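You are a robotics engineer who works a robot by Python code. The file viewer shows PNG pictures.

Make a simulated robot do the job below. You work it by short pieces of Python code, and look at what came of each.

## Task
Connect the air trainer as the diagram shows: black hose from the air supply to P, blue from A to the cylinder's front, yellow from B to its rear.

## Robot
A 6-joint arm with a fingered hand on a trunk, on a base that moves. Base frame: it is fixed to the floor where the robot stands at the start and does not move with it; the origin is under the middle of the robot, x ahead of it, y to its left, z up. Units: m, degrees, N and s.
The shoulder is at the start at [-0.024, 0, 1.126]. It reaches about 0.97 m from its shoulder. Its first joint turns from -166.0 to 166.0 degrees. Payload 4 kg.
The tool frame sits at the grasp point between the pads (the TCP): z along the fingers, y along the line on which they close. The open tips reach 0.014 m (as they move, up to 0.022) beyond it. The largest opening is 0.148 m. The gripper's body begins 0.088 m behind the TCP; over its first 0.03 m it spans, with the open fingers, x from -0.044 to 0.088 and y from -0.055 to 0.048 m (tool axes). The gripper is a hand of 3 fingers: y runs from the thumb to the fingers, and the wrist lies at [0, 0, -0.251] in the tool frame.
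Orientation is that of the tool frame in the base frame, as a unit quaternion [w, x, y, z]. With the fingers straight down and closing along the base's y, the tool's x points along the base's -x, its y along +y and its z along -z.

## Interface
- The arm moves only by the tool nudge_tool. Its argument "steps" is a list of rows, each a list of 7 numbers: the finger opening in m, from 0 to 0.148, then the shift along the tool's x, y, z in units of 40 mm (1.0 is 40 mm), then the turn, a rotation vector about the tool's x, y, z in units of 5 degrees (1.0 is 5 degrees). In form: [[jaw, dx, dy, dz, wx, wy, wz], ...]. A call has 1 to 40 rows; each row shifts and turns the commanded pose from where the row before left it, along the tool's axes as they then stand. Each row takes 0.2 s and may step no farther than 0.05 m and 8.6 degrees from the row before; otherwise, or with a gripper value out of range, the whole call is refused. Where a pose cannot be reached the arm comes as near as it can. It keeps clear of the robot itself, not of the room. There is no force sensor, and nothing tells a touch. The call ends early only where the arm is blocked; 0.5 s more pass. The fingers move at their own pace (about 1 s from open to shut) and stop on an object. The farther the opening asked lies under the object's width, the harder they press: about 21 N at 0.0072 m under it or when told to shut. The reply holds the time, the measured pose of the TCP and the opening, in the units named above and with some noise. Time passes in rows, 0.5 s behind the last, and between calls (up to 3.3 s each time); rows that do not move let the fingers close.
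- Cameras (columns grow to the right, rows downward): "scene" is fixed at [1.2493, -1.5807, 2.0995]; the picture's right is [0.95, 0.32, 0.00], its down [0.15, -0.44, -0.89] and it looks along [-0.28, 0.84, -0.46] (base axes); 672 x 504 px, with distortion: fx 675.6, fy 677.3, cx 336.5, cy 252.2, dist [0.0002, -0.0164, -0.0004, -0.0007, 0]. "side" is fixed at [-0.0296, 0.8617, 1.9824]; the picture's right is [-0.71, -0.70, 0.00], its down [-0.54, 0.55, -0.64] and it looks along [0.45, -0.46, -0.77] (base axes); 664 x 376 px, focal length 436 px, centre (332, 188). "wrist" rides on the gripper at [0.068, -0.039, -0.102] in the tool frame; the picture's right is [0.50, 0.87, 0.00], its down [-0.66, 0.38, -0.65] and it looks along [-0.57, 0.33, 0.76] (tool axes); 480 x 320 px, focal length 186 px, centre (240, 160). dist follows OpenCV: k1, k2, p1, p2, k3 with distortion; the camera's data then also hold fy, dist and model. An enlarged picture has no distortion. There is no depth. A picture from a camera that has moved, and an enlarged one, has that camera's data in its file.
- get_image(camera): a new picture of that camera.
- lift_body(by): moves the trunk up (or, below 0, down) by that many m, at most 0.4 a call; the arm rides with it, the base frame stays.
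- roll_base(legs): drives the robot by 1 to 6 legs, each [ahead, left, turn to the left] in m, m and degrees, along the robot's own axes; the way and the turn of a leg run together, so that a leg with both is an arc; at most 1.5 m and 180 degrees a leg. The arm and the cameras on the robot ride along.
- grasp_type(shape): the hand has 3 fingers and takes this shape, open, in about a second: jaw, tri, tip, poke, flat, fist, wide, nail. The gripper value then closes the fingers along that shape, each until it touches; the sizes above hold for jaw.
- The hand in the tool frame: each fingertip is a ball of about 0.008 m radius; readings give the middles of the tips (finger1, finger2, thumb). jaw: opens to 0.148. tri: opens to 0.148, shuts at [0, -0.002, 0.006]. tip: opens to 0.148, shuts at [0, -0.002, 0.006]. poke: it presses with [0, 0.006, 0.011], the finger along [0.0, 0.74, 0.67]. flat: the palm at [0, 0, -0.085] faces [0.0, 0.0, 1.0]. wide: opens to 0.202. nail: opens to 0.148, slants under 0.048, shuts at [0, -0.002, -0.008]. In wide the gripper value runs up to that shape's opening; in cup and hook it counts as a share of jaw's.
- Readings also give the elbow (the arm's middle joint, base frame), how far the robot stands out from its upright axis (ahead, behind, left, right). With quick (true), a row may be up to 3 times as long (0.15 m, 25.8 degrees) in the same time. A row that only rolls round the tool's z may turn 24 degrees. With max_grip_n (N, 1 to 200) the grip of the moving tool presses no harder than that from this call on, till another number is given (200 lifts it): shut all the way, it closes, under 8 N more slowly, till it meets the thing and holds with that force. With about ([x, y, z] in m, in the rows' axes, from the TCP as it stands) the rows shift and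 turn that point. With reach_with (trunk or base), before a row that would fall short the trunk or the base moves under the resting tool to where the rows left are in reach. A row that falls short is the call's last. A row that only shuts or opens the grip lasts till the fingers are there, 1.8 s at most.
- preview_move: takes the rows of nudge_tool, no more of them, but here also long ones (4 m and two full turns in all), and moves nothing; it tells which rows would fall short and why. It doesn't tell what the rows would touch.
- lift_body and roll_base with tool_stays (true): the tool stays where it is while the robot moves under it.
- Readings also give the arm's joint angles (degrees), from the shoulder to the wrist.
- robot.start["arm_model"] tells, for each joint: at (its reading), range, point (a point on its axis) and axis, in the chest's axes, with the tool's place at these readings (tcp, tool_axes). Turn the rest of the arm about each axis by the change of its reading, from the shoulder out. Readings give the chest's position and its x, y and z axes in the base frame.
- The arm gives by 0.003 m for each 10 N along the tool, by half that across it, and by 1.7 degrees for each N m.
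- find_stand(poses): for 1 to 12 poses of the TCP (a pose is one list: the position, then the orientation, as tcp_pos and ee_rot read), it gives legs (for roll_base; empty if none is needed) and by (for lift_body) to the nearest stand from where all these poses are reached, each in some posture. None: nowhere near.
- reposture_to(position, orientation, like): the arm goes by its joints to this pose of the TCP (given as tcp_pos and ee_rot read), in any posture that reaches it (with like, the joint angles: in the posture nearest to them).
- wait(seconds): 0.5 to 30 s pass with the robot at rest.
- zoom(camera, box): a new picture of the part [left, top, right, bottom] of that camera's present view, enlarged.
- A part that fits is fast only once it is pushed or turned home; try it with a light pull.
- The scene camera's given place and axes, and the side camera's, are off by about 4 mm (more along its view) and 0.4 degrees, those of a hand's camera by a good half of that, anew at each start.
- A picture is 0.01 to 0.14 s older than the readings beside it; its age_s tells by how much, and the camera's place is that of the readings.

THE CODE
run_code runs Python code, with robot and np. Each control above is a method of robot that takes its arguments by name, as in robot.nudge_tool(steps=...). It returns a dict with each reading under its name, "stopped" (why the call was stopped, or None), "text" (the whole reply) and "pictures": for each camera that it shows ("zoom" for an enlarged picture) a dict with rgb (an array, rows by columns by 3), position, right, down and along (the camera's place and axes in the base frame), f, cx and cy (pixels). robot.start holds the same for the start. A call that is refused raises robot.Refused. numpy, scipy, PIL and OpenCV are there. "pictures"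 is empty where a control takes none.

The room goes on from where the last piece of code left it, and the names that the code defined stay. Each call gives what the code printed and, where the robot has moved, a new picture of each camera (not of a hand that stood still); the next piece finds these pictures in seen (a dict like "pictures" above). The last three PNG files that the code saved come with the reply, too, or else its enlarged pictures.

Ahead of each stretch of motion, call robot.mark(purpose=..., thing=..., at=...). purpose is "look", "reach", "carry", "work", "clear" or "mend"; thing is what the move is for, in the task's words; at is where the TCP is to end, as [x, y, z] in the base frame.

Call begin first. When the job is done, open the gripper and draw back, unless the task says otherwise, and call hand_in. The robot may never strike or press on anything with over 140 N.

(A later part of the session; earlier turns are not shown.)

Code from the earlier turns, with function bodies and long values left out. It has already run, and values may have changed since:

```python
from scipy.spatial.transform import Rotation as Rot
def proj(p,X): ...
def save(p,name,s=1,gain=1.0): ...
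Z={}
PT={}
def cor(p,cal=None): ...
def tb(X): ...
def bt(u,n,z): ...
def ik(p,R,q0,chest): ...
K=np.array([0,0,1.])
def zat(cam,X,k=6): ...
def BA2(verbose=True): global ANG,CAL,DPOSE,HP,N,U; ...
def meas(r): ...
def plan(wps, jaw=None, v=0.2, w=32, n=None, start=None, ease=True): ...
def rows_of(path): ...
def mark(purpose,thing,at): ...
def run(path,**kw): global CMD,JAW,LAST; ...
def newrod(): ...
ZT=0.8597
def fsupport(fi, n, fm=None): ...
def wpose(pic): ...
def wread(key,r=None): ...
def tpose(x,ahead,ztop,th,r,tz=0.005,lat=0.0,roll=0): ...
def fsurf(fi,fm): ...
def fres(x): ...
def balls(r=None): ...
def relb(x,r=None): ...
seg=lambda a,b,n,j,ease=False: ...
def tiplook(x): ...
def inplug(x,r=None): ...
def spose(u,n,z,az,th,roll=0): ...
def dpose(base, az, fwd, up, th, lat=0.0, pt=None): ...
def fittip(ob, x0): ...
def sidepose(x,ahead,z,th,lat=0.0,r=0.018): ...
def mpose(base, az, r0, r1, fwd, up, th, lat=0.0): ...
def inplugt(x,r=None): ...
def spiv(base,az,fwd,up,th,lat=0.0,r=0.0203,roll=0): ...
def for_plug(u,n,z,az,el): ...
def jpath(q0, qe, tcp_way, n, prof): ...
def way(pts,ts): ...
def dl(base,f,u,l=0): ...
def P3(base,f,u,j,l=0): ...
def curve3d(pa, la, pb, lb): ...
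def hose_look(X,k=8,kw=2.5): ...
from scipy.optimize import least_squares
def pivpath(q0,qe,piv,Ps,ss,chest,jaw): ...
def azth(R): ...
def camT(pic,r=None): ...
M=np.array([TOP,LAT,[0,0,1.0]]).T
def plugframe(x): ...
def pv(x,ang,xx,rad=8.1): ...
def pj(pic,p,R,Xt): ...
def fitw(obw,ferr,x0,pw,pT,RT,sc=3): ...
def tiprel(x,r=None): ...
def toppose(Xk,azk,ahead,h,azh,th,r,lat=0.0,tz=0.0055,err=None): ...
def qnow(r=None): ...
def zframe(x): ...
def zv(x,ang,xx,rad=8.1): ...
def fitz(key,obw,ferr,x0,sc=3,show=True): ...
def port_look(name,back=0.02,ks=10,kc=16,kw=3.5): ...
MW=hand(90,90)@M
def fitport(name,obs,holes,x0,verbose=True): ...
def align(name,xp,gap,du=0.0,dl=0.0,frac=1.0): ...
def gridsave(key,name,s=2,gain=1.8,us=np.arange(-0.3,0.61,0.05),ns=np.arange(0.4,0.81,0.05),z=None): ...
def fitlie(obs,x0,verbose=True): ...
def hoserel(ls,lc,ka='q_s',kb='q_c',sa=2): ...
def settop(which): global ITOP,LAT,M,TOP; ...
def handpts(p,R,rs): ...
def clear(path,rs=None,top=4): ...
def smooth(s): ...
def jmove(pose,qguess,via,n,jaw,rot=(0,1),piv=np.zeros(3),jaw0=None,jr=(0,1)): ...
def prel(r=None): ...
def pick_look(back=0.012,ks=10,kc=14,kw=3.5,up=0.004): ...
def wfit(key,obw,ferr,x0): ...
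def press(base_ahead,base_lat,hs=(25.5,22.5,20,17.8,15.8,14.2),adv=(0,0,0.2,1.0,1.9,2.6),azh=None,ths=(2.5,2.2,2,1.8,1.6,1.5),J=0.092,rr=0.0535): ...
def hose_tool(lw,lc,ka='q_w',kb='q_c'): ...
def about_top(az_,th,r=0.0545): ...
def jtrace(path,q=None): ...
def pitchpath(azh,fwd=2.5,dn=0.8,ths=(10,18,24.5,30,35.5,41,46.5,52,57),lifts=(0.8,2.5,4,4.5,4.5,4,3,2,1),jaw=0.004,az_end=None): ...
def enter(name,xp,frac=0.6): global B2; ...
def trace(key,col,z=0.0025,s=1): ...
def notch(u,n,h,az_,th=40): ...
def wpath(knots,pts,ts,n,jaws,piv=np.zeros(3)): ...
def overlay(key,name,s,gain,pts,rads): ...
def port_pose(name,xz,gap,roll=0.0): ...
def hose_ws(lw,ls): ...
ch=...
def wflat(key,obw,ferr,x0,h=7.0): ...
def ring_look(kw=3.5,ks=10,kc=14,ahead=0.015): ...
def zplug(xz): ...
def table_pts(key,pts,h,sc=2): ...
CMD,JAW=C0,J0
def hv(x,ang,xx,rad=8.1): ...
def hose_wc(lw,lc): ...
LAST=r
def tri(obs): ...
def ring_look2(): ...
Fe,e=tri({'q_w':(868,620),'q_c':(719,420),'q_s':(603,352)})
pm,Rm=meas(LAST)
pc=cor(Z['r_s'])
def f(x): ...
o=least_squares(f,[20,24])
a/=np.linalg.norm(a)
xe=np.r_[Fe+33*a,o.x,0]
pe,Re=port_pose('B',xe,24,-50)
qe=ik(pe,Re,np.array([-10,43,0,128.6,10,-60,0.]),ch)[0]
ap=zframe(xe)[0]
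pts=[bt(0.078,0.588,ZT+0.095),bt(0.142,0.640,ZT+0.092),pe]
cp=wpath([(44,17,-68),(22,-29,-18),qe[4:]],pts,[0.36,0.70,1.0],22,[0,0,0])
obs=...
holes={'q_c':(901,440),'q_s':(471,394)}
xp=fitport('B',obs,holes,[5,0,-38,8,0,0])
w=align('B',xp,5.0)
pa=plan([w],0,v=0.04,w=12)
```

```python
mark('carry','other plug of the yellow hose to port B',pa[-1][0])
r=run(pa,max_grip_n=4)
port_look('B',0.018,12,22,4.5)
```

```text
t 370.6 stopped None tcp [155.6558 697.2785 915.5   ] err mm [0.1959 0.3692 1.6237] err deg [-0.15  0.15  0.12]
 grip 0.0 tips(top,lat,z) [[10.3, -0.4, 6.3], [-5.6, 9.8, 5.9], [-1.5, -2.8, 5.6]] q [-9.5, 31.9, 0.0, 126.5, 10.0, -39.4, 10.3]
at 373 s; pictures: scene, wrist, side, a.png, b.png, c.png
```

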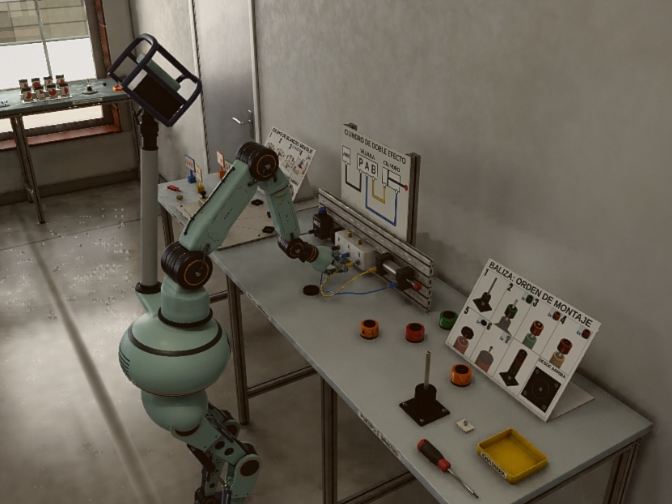

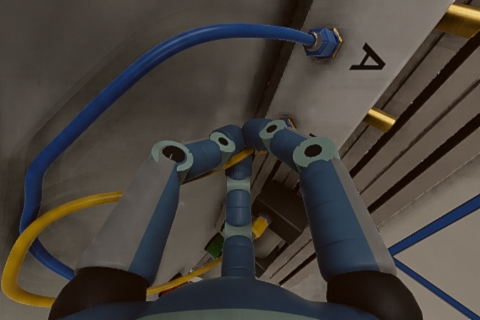

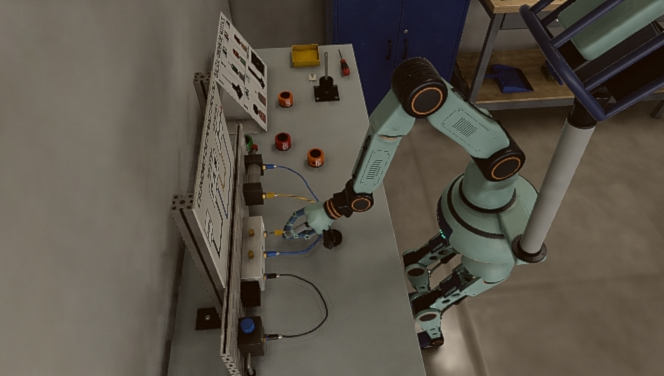

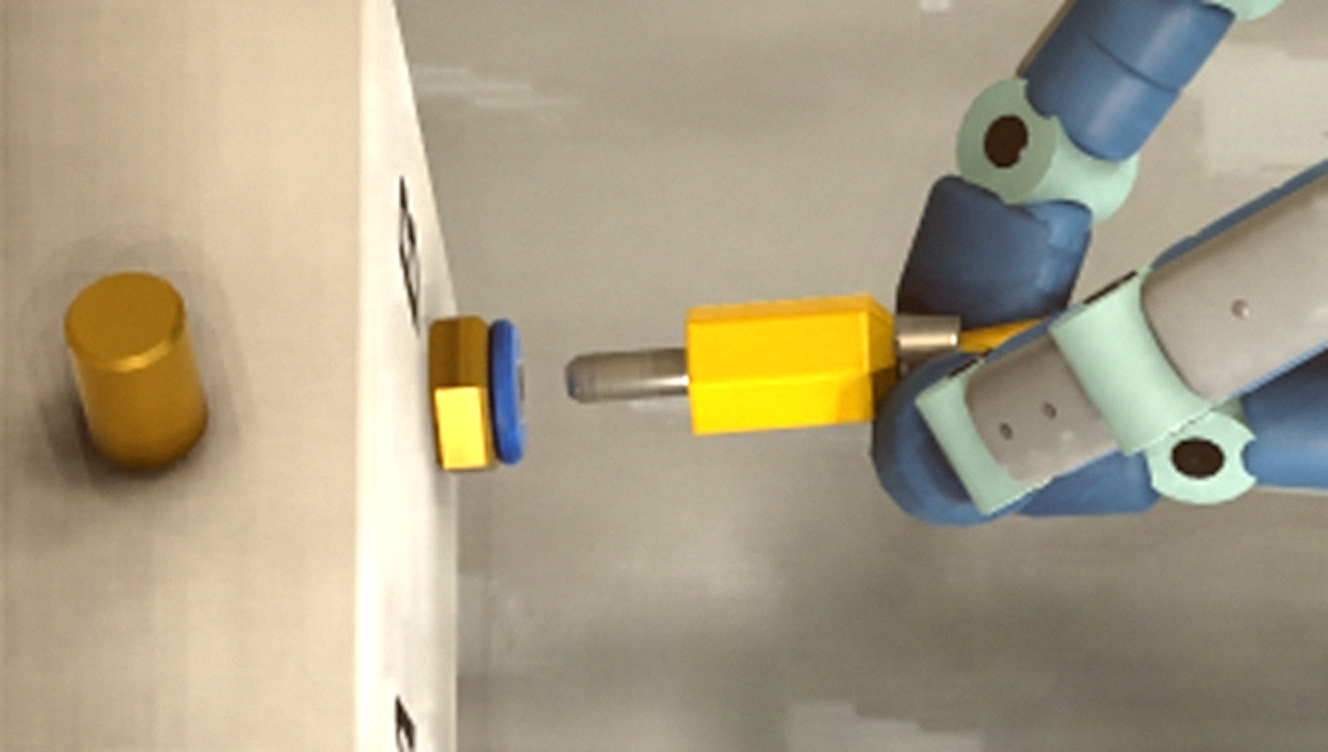

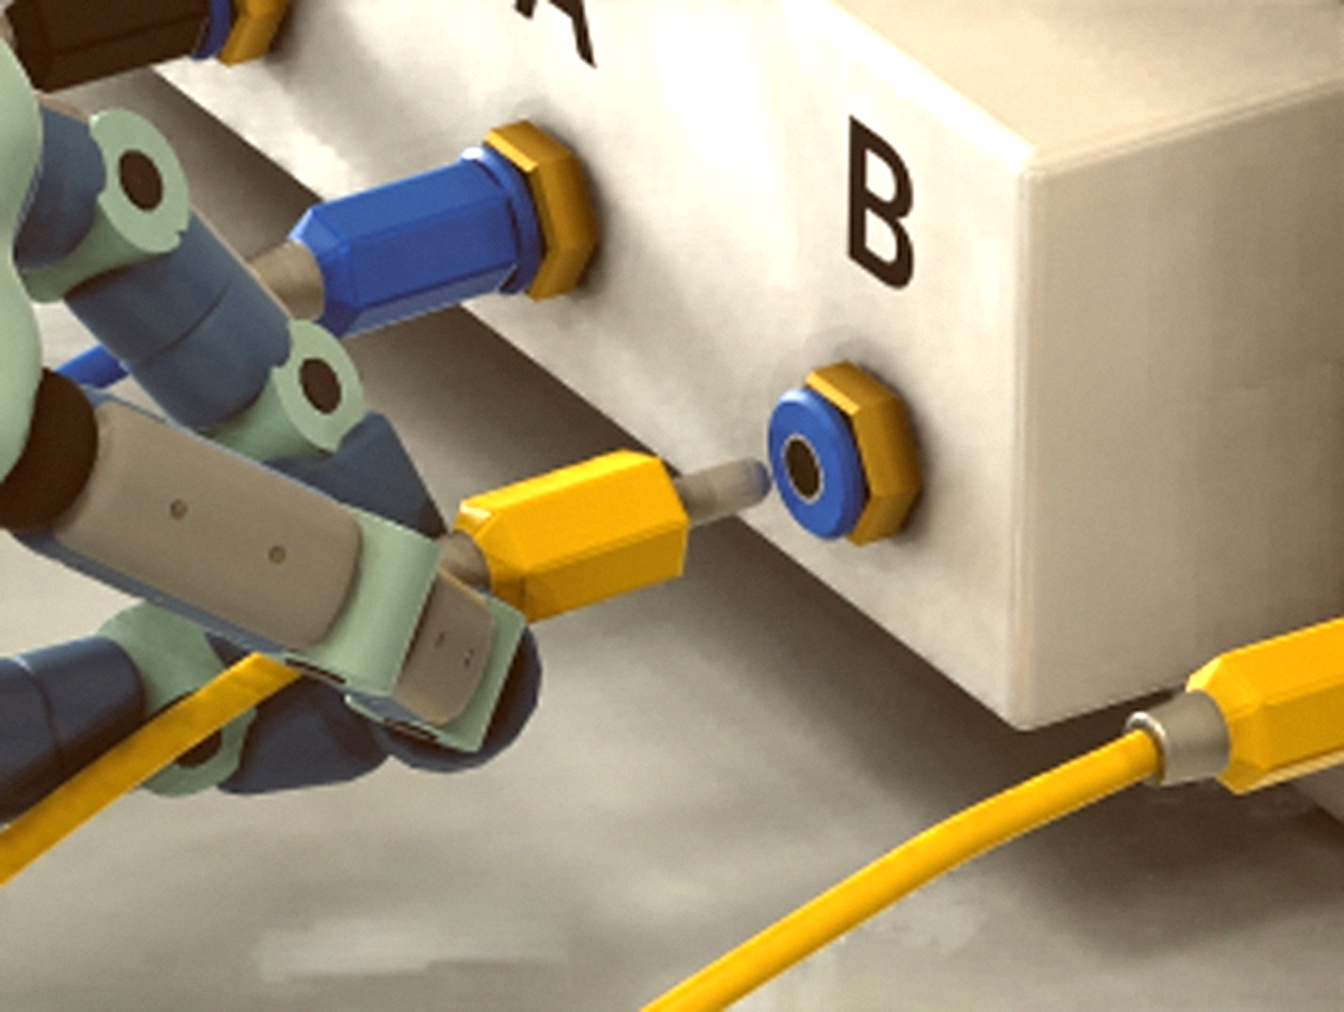

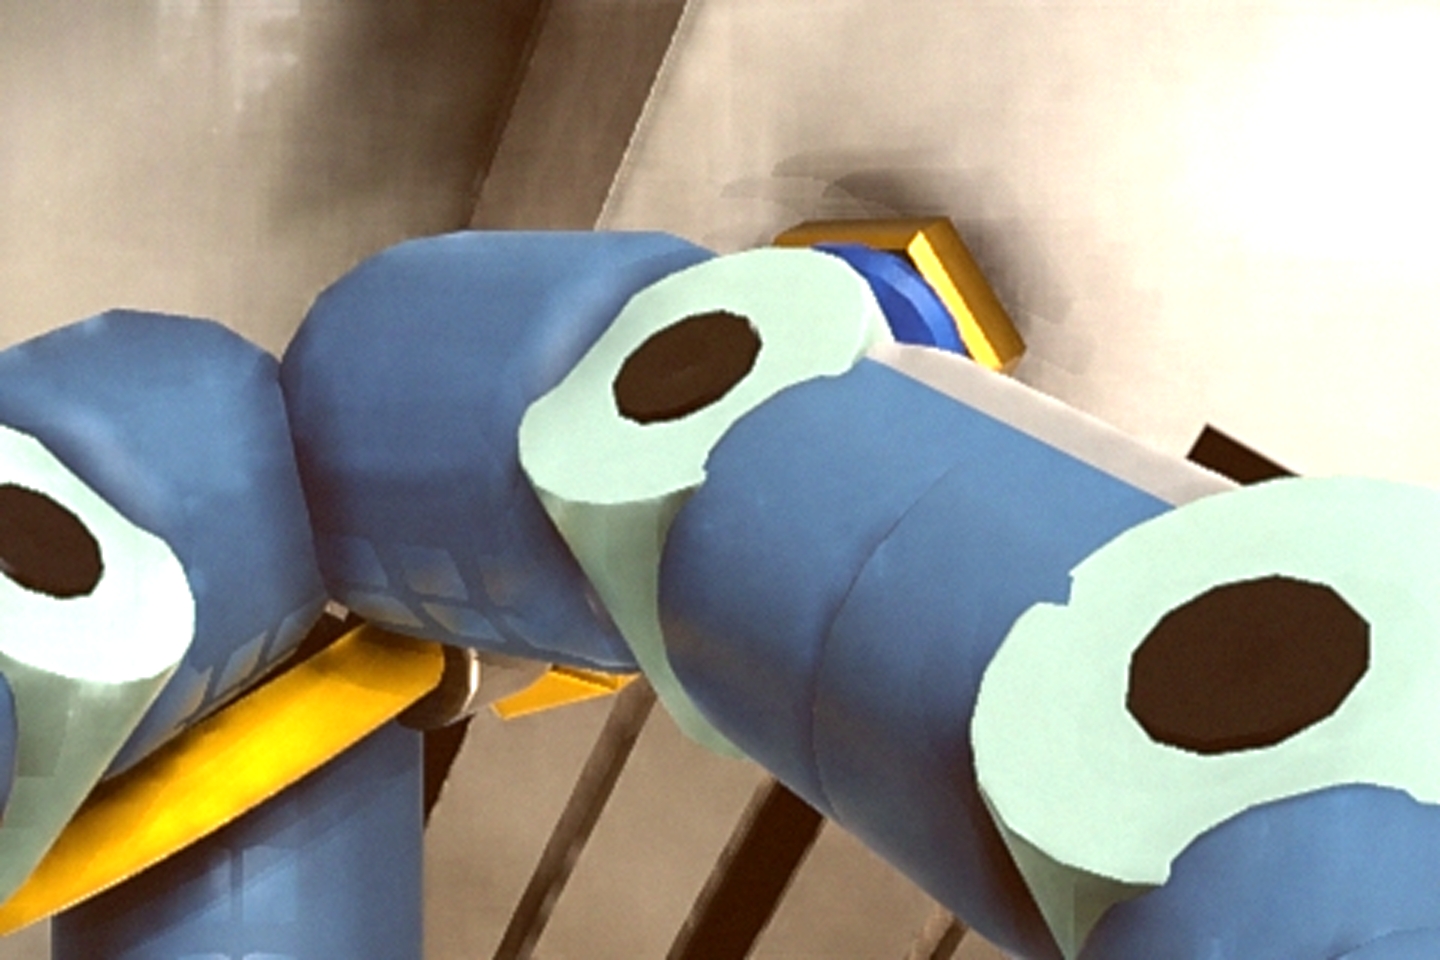

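```python
obs={'q_c':[(0,15,0,762,480),(0,0,0,655,511),(0,-22,0,498,562)],
     'q_s':[(0,15,0,568,379),(0,0,0,690,371),(0,-22,0,871,358)]}
holes={'q_c':(802,467),'q_s':(516,392)}
xp=fitport('B',obs,holes,[0,0,-20,0,0,0])
for k in('q_c','q_s'):
    pc=cor(Z[k]); b=np.array(proj(pc,PT['B']))*2
    print(k,'px per mm up/lat/n',[np.round(np.array(proj(pc,PT['B']+d*1e-3))*2-b,1).tolist() for d in (K,U,N)])
```

```text
offsets px {'q_c': array([-1.3,  1.2]), 'q_s': array([-0.8,  4.1])} rms 2.58
hex front (up,lat,n) [  0.4   1.1 -21. ] tilt up/lat [ 0.5 -0.6] roll 0.0 nose [ 0.5  0.9 -6. ]
q_c px per mm up/lat/n [[0.1, -7.6], [4.7, 3.5], [7.3, -2.2]]
q_s px per mm up/lat/n [[-0.9, -4.6], [-0.0, -6.8], [-8.2, 0.6]]
at 373 s; pictures: none, as the robot has not moved
```

```python
xp[1]-=0.2
pa=enter('B',xp,frac=0.6)
mark('work','yellow plug into port B',pa[-1][0])
r=run(pa,max_grip_n=4)
port_look('B',0.018,12,22,4.5)
```

```text
t 375.3 stopped None tcp [153.4301 711.8238 915.2   ] err mm [-0.9672 -0.0554  1.5308] err deg [0.22 0.14 0.01]
 grip 0.0 tips(top,lat,z) [[8.8, 0.1, 7.3], [-4.6, 8.3, 5.8], [-1.9, -3.7, 5.5]] q [-9.6, 32.9, 0.0, 123.5, 11.2, -37.5, 9.5]
at 375 s; pictures: scene, wrist, side, a.png, b.png, c.png
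```

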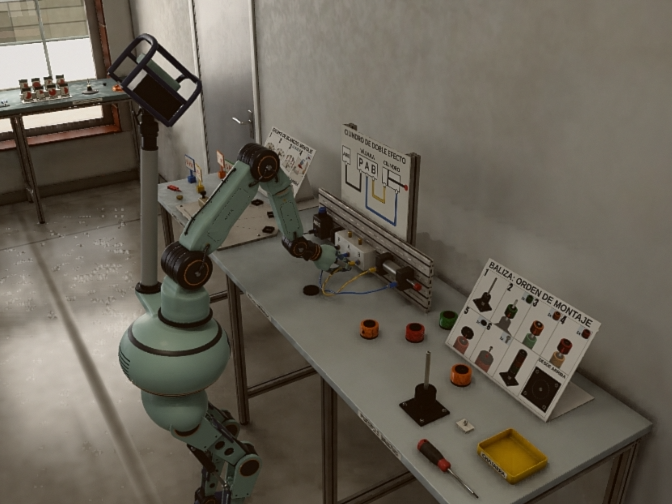

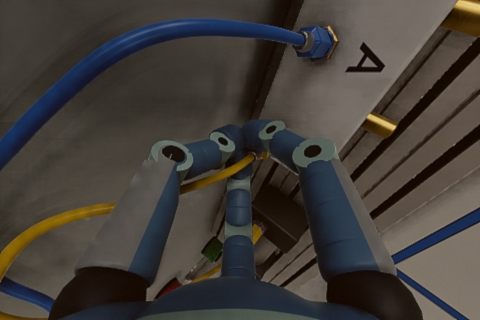

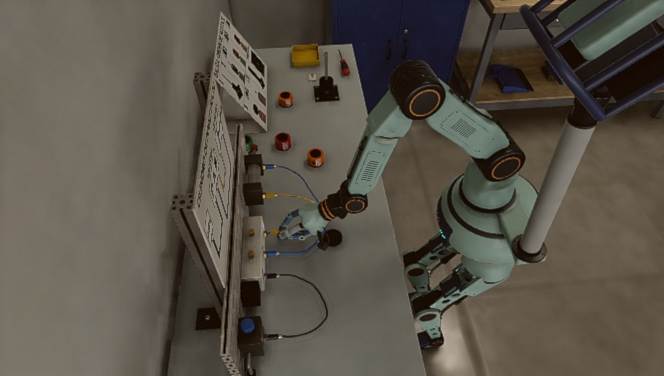

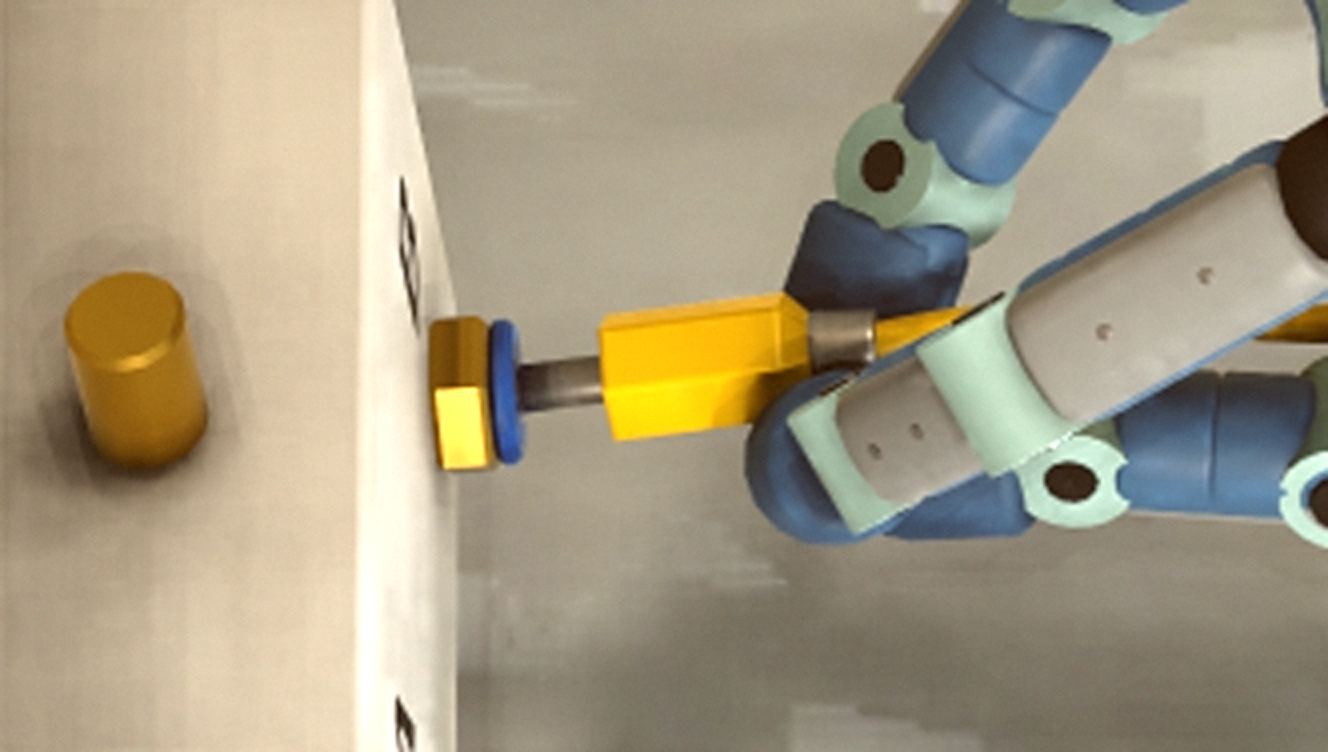

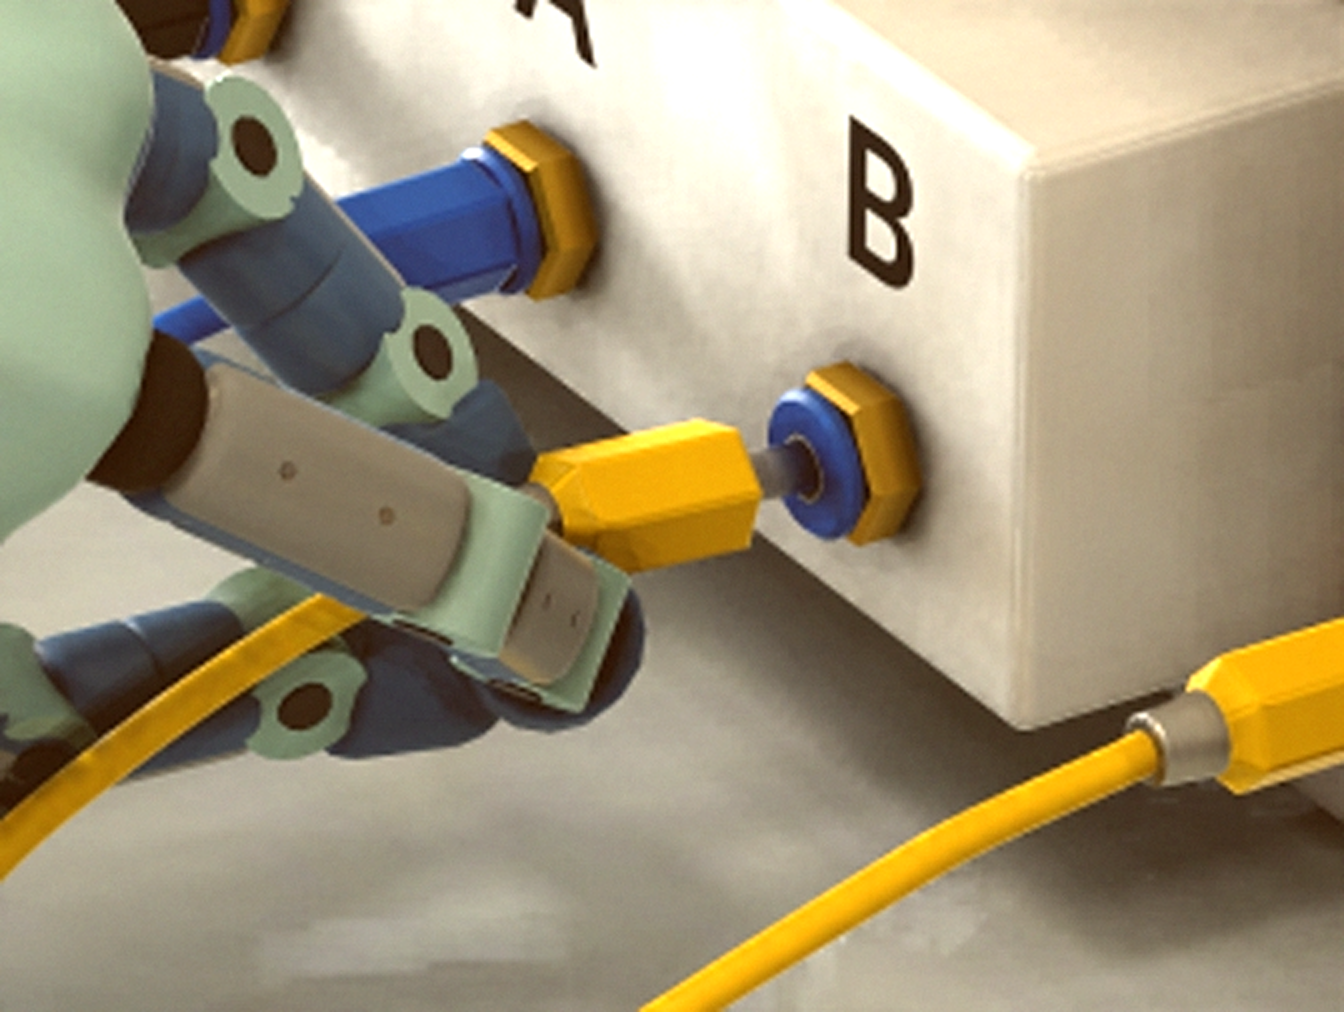

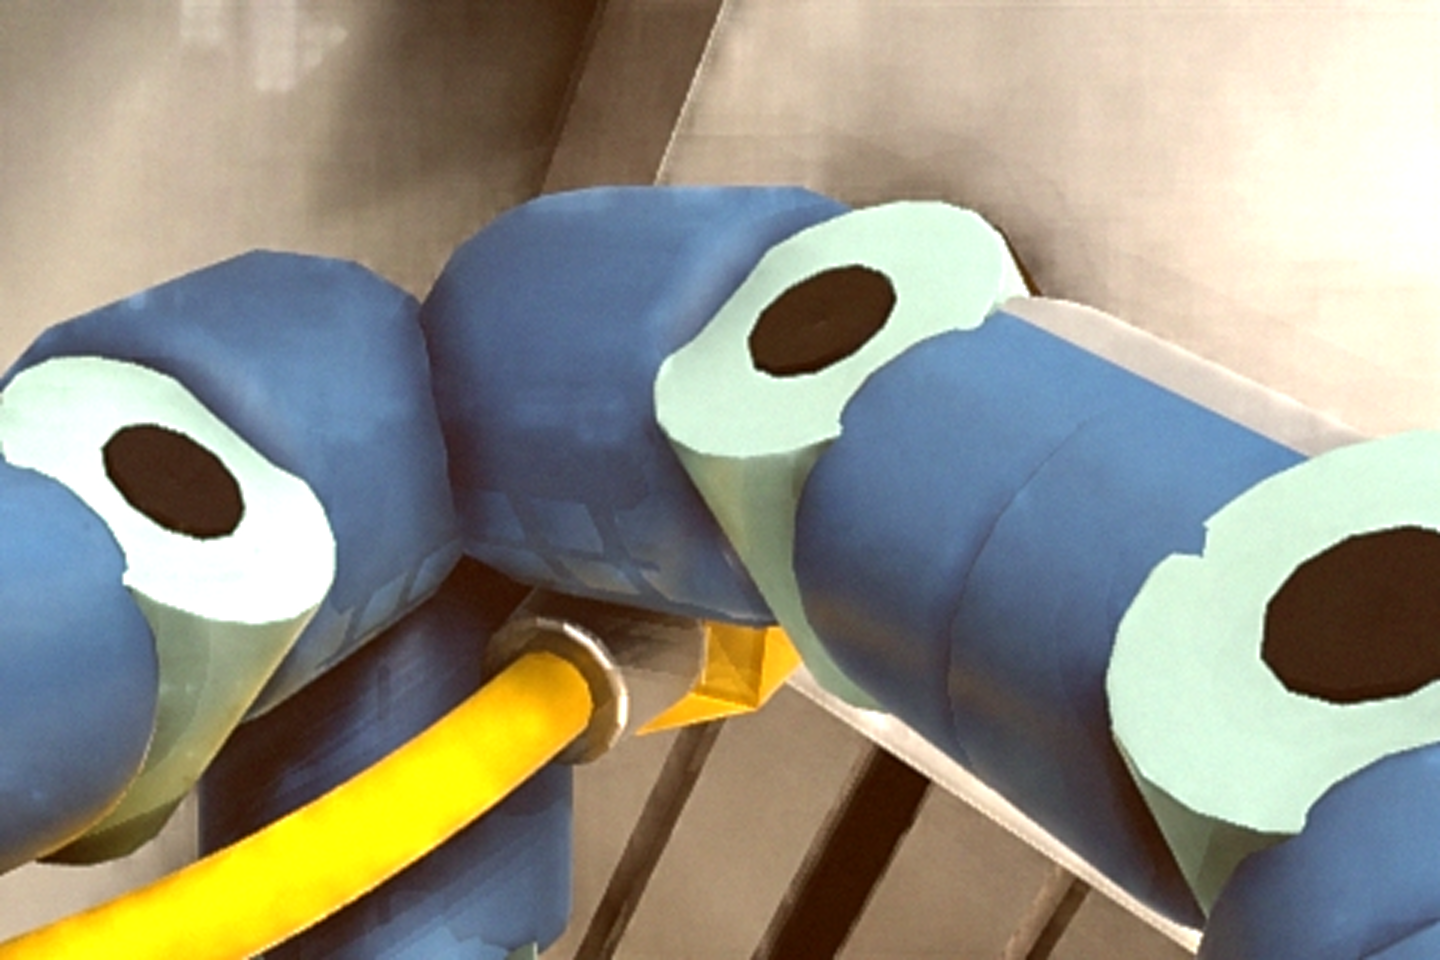

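```python
obs={'q_c':[(0,0,0,726,484),(0,-22,0,575,514)],
     'q_s':[(0,0,0,607,379),(0,-22,0,788,358),(0,-33,0,876,345)]}
holes={'q_c':(802,467),'q_s':(516,390)}
xp=fitport('B',obs,holes,[0,0,-11,0,0,0])
a,s,t=zframe(xp); pm,Rm=meas(LAST)
Xh=PT['B']+MW@(xp[:3]*1e-3); aw=MW@a
print('ferrule end in tool',np.round(M.T@Rm.T@(Xh-aw*0.033-pm)*1e3,1))
for tp in pm+np.array(LAST['fingertips'])@Rm.T:
    d=(tp-Xh)*1e3; print('tip along',round(d@aw,1),'up',round(d@(MW@t),1),'lat',round(d@U,1),'| rel port (up,lat,n)',np.round(MW.T@(tp-PT['B'])*1e3,1))
print(MW.T@np.array([K,U,N]).T)
X=PT['B']-N*0.02
Z['r_s']=zat('side',X,20); Z['r_c']=zat('scene',X,32); Z['r_w']=zat('wrist',pm,1.6)
save(Z['r_s'],'a.png',2,2.0); save(Z['r_c'],'b.png',2,2.2); save(Z['r_w'],'c.png',3,2.6)
```

```text
offsets px {'q_c': array([-1.3,  1.2]), 'q_s': array([-0.8,  2.1])} rms 4.64
hex front (up,lat,n) [  0.9   0.2 -10.8] tilt up/lat [-4.7 -0.1] roll 0.0 nose [-0.4  0.2  4.2]
ferrule end in tool [ 4.2  9.3 -0.4]
tip along -28.4 up -6.9 lat -9.8 | rel port (up,lat,n) [ -3.6  -9.5 -39.7]
tip along -31.3 up -9.1 lat 5.6 | rel port (up,lat,n) [ -5.6   5.8 -42.7]
tip along -35.3 up -14.6 lat -4.7 | rel port (up,lat,n) [-10.8  -4.4 -47.1]
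[[ 1. -0.  0.]
 [ 0.  1.  0.]
 [-0.  0.  1.]]
at 375 s; pictures: a.png, b.png, c.png
```

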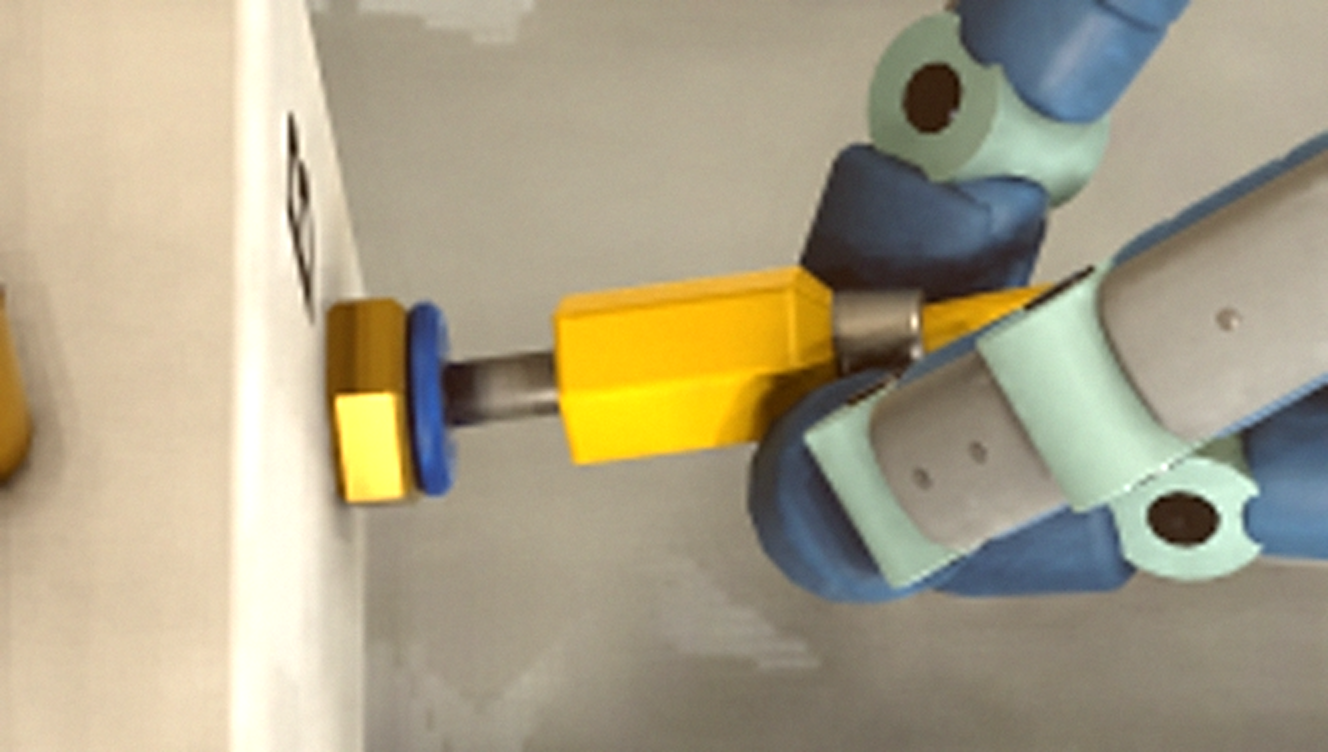

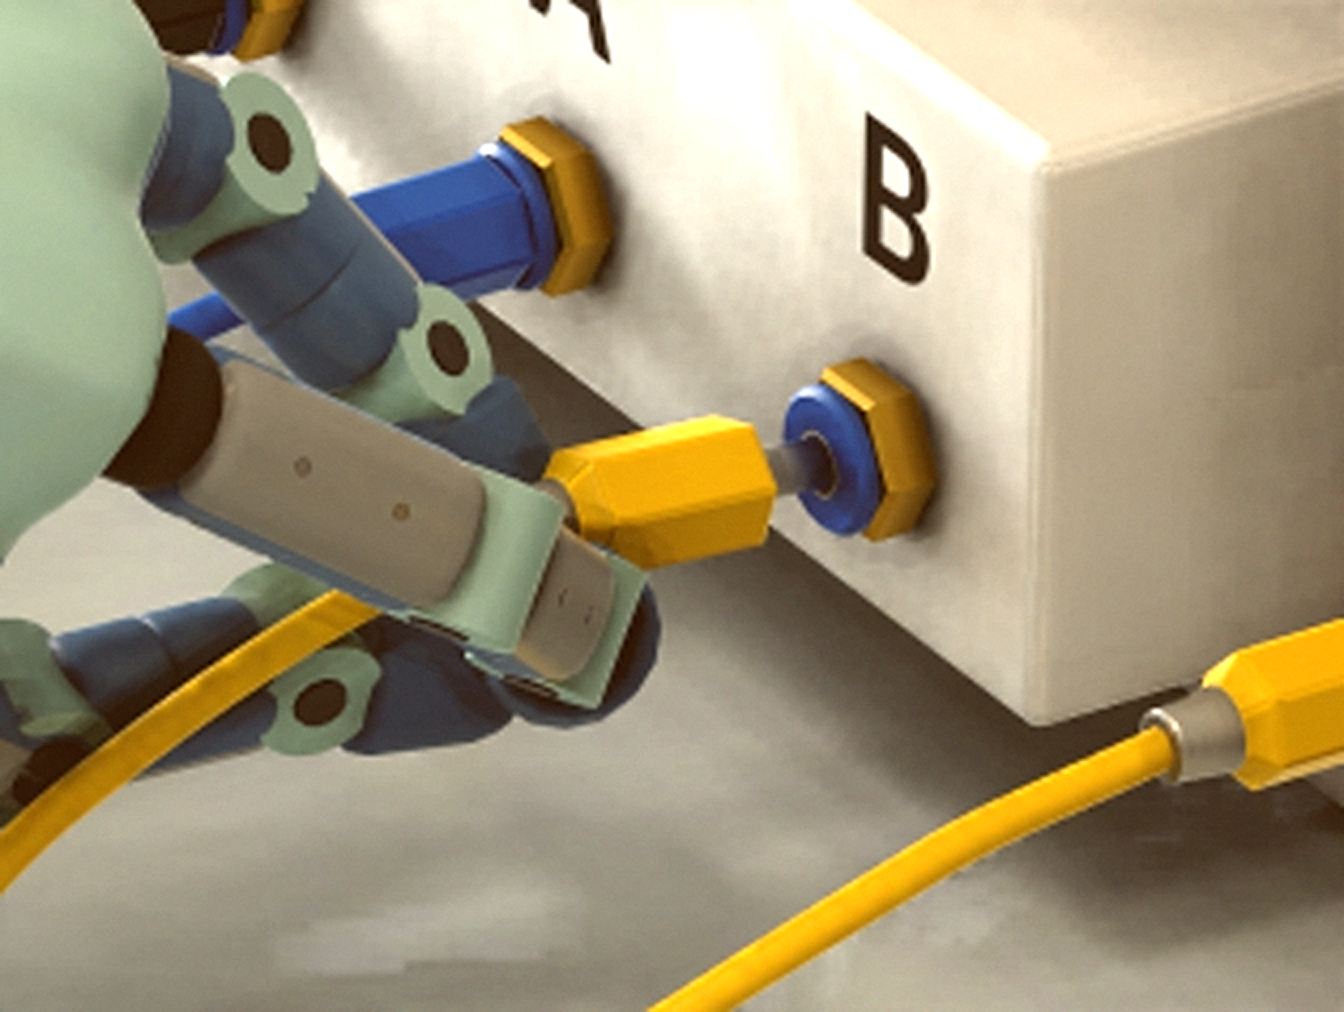

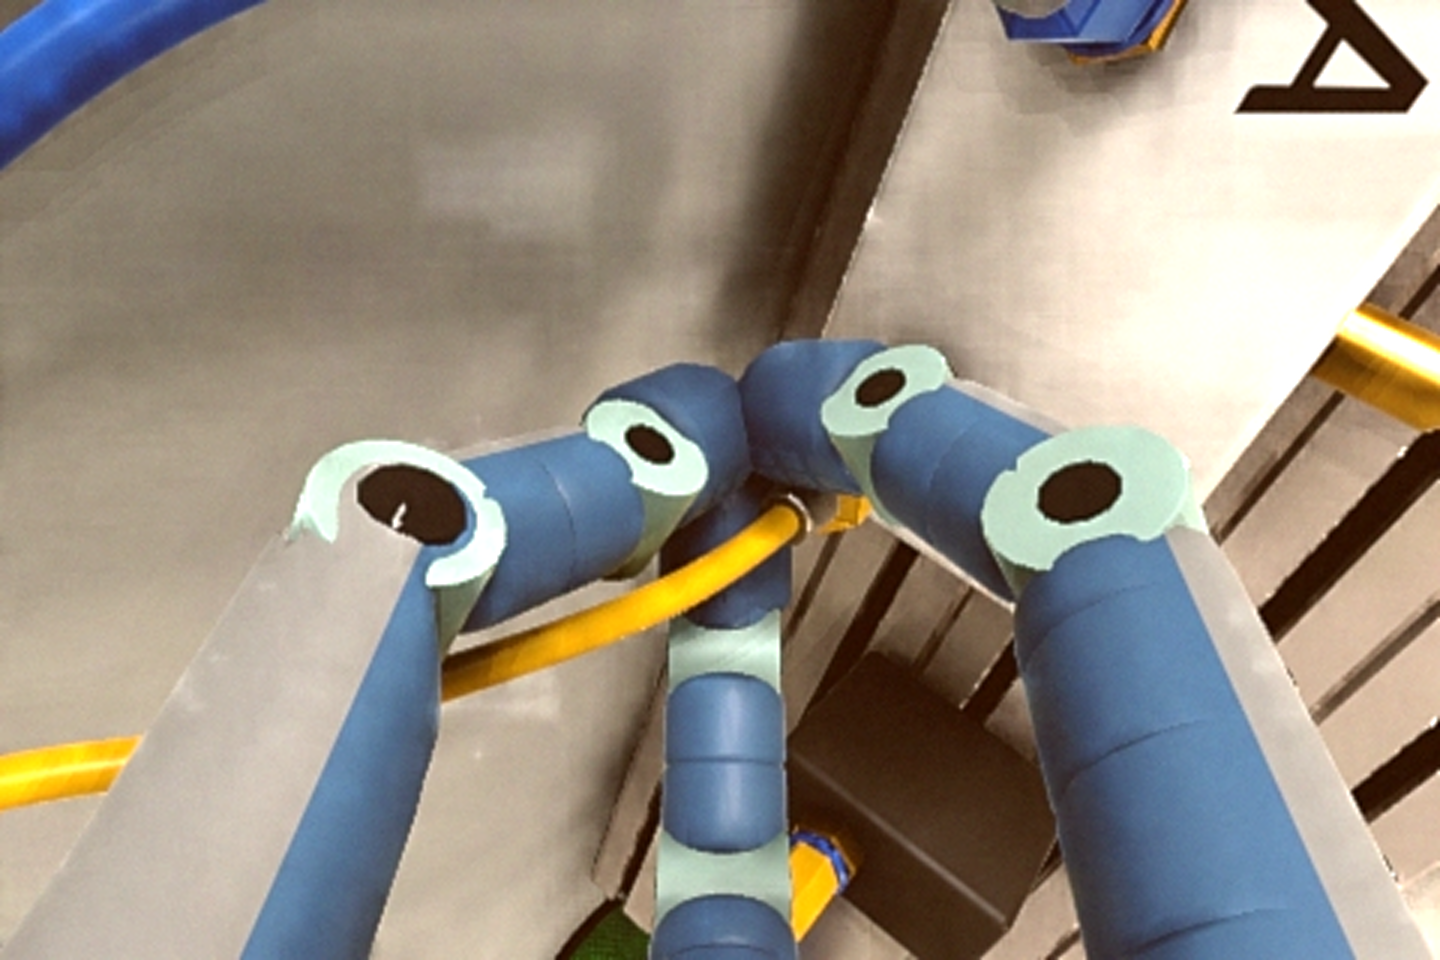

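```python
p0,R0=CMD
pa=[(p0-K*d*1e-3+N*f_*1e-3,R0,0.0) for d,f_ in [(1.5,0.3),(2.8,1.2),(3.2,2.8),(3.2,4.6),(3.2,6.0)]]
mark('work','yellow plug into port B',pa[-1][0])
r=run(pa,max_grip_n=4)
port_look('B',0.018,14,24,2.5)
```

```text
t 376.7 stopped None tcp [153.0469 717.752  910.7   ] err mm [-1.3504 -0.1272  0.2308] err deg [0.22 0.14 0.01]
 grip 0.0 tips(top,lat,z) [[9.1, 0.8, 6.2], [-4.6, 8.3, 5.8], [-1.9, -3.7, 5.5]] q [-9.6, 33.8, 0.0, 122.3, 11.3, -37.1, 9.4]
at 377 s; pictures: scene, wrist, side, a.png, b.png, c.png
```

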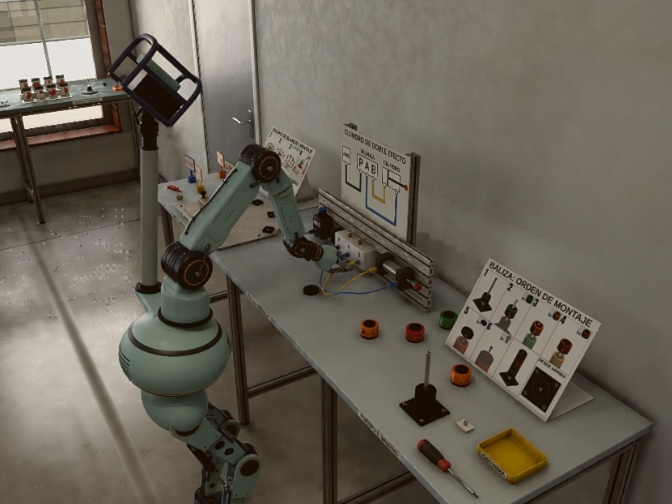

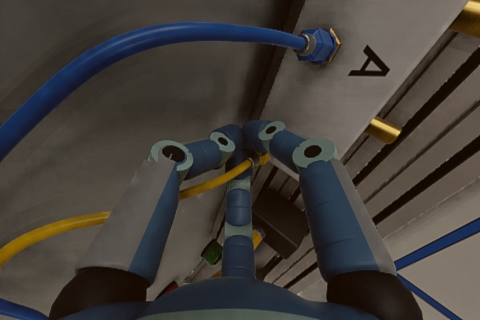

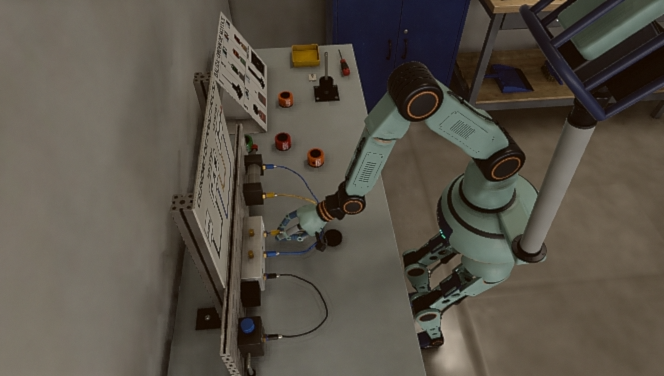

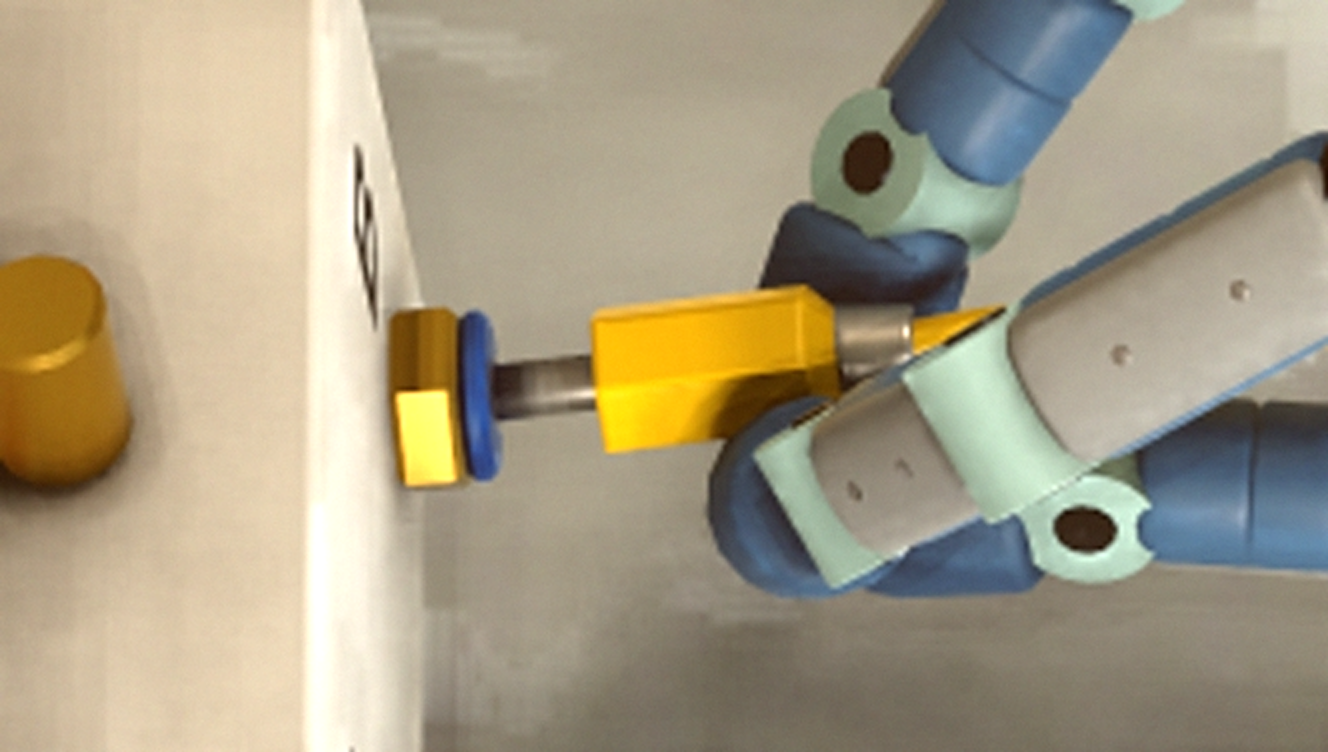

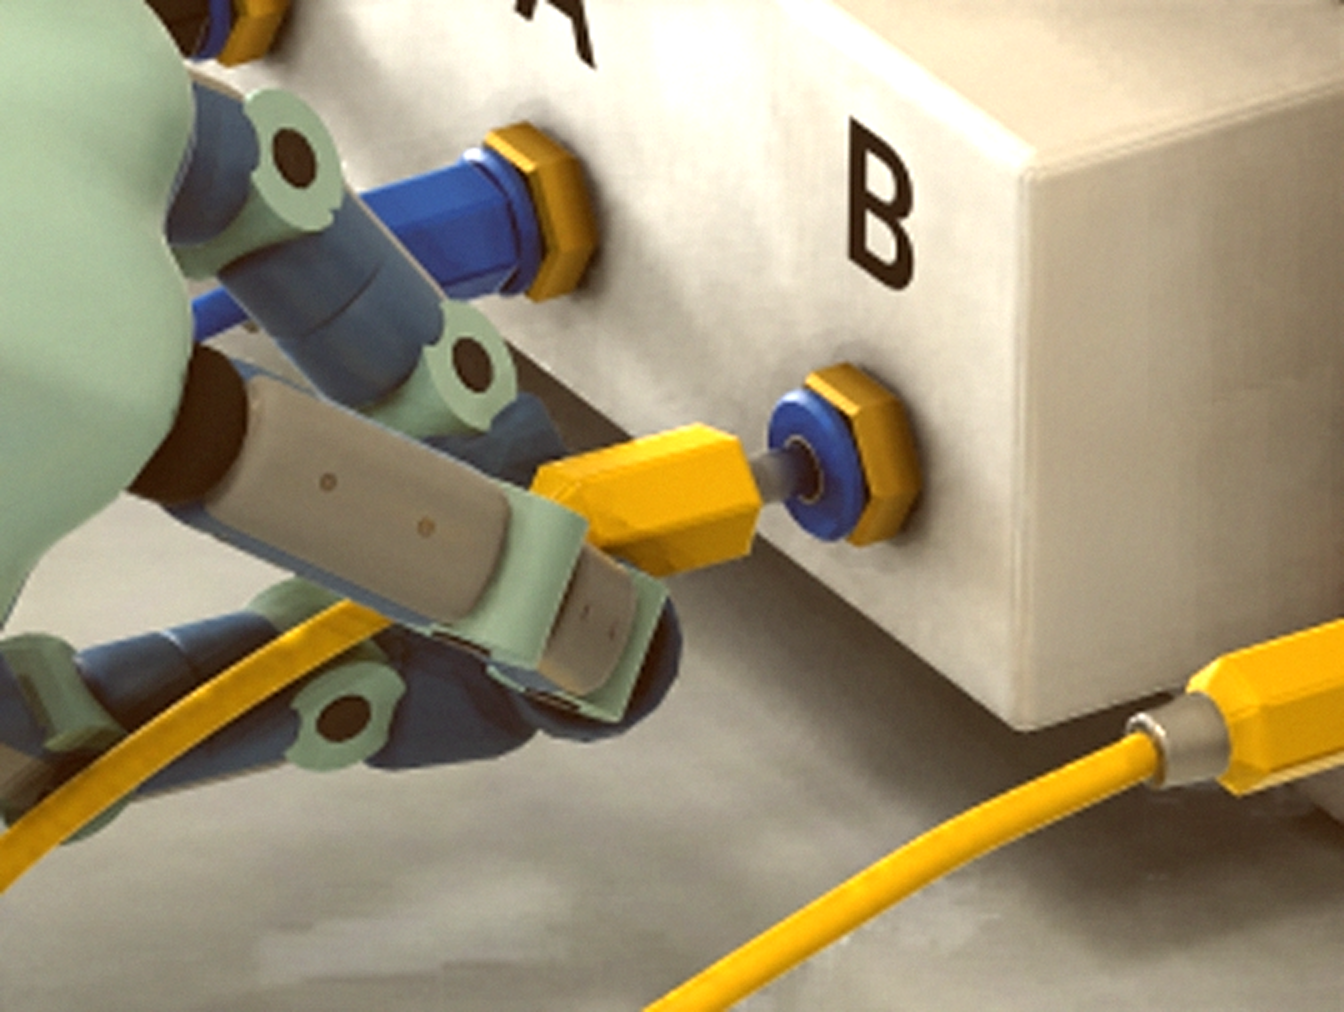

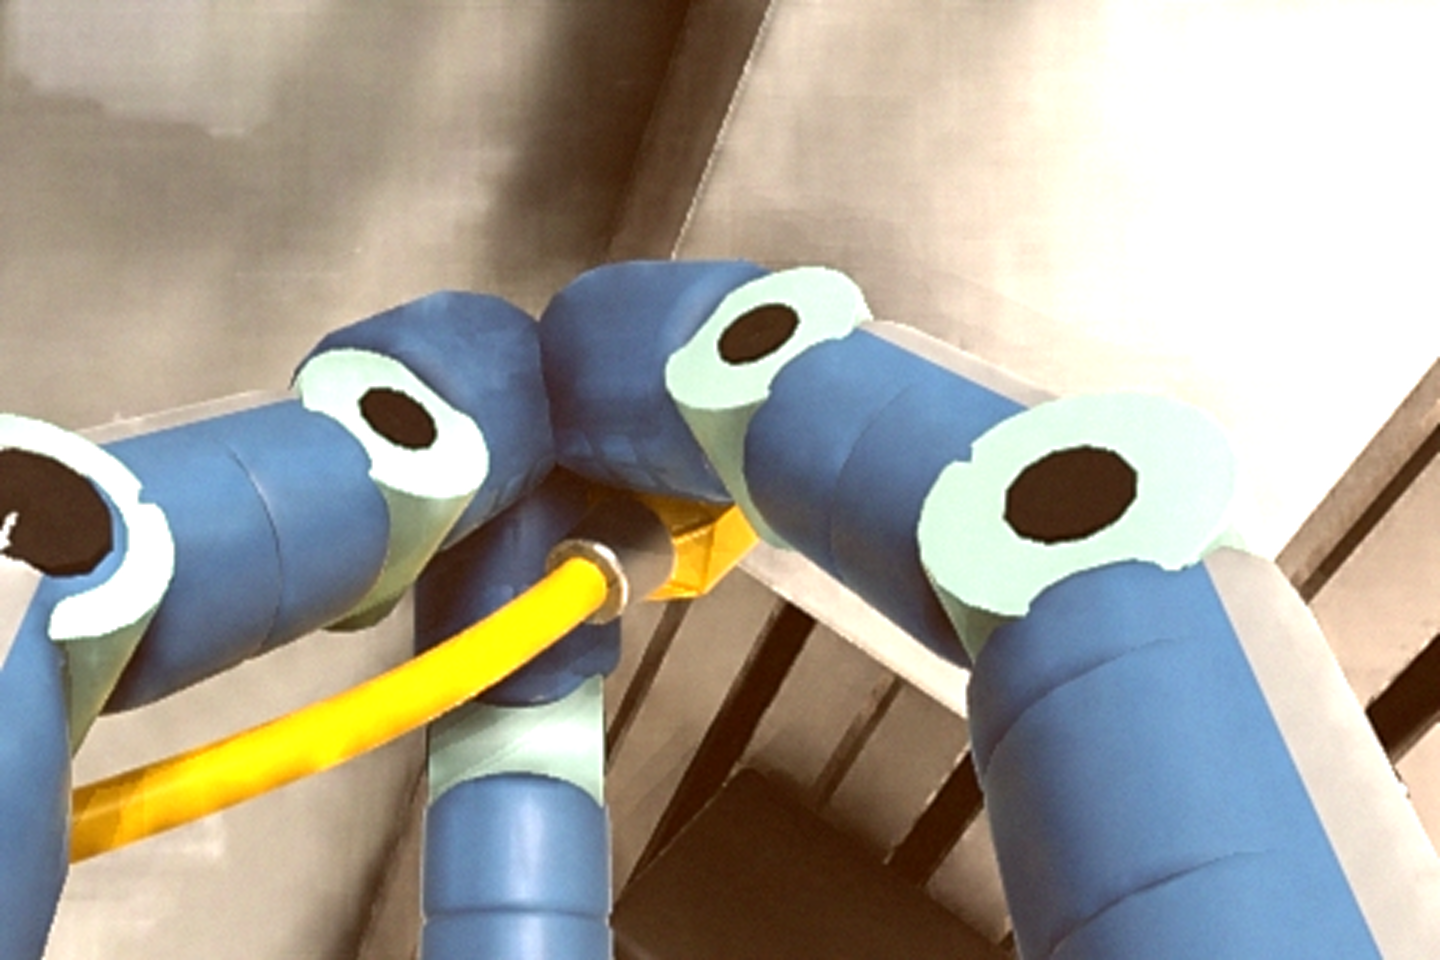

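```python
p0,R0=CMD
pa=[(p0-K*d*1e-3,R0,0.0) for d in (1.5,3.5,5.0)]
mark('mend','yellow plug in port B',pa[-1][0])
r=run(pa,max_grip_n=4)
port_look('B',0.018,14,24,2.5)
```

```text
t 377.7 stopped None tcp [153.7255 718.1872 905.9   ] err mm [-0.6718  0.308   0.4308] err deg [0.22 0.14 0.01]
 grip 0.0 tips(top,lat,z) [[9.1, 0.8, 6.2], [-4.6, 8.3, 5.8], [-1.9, -3.7, 5.5]] q [-9.5, 34.5, 0.0, 122.0, 11.0, -37.7, 9.6]
at 378 s; pictures: scene, wrist, side, a.png, b.png, c.png
```

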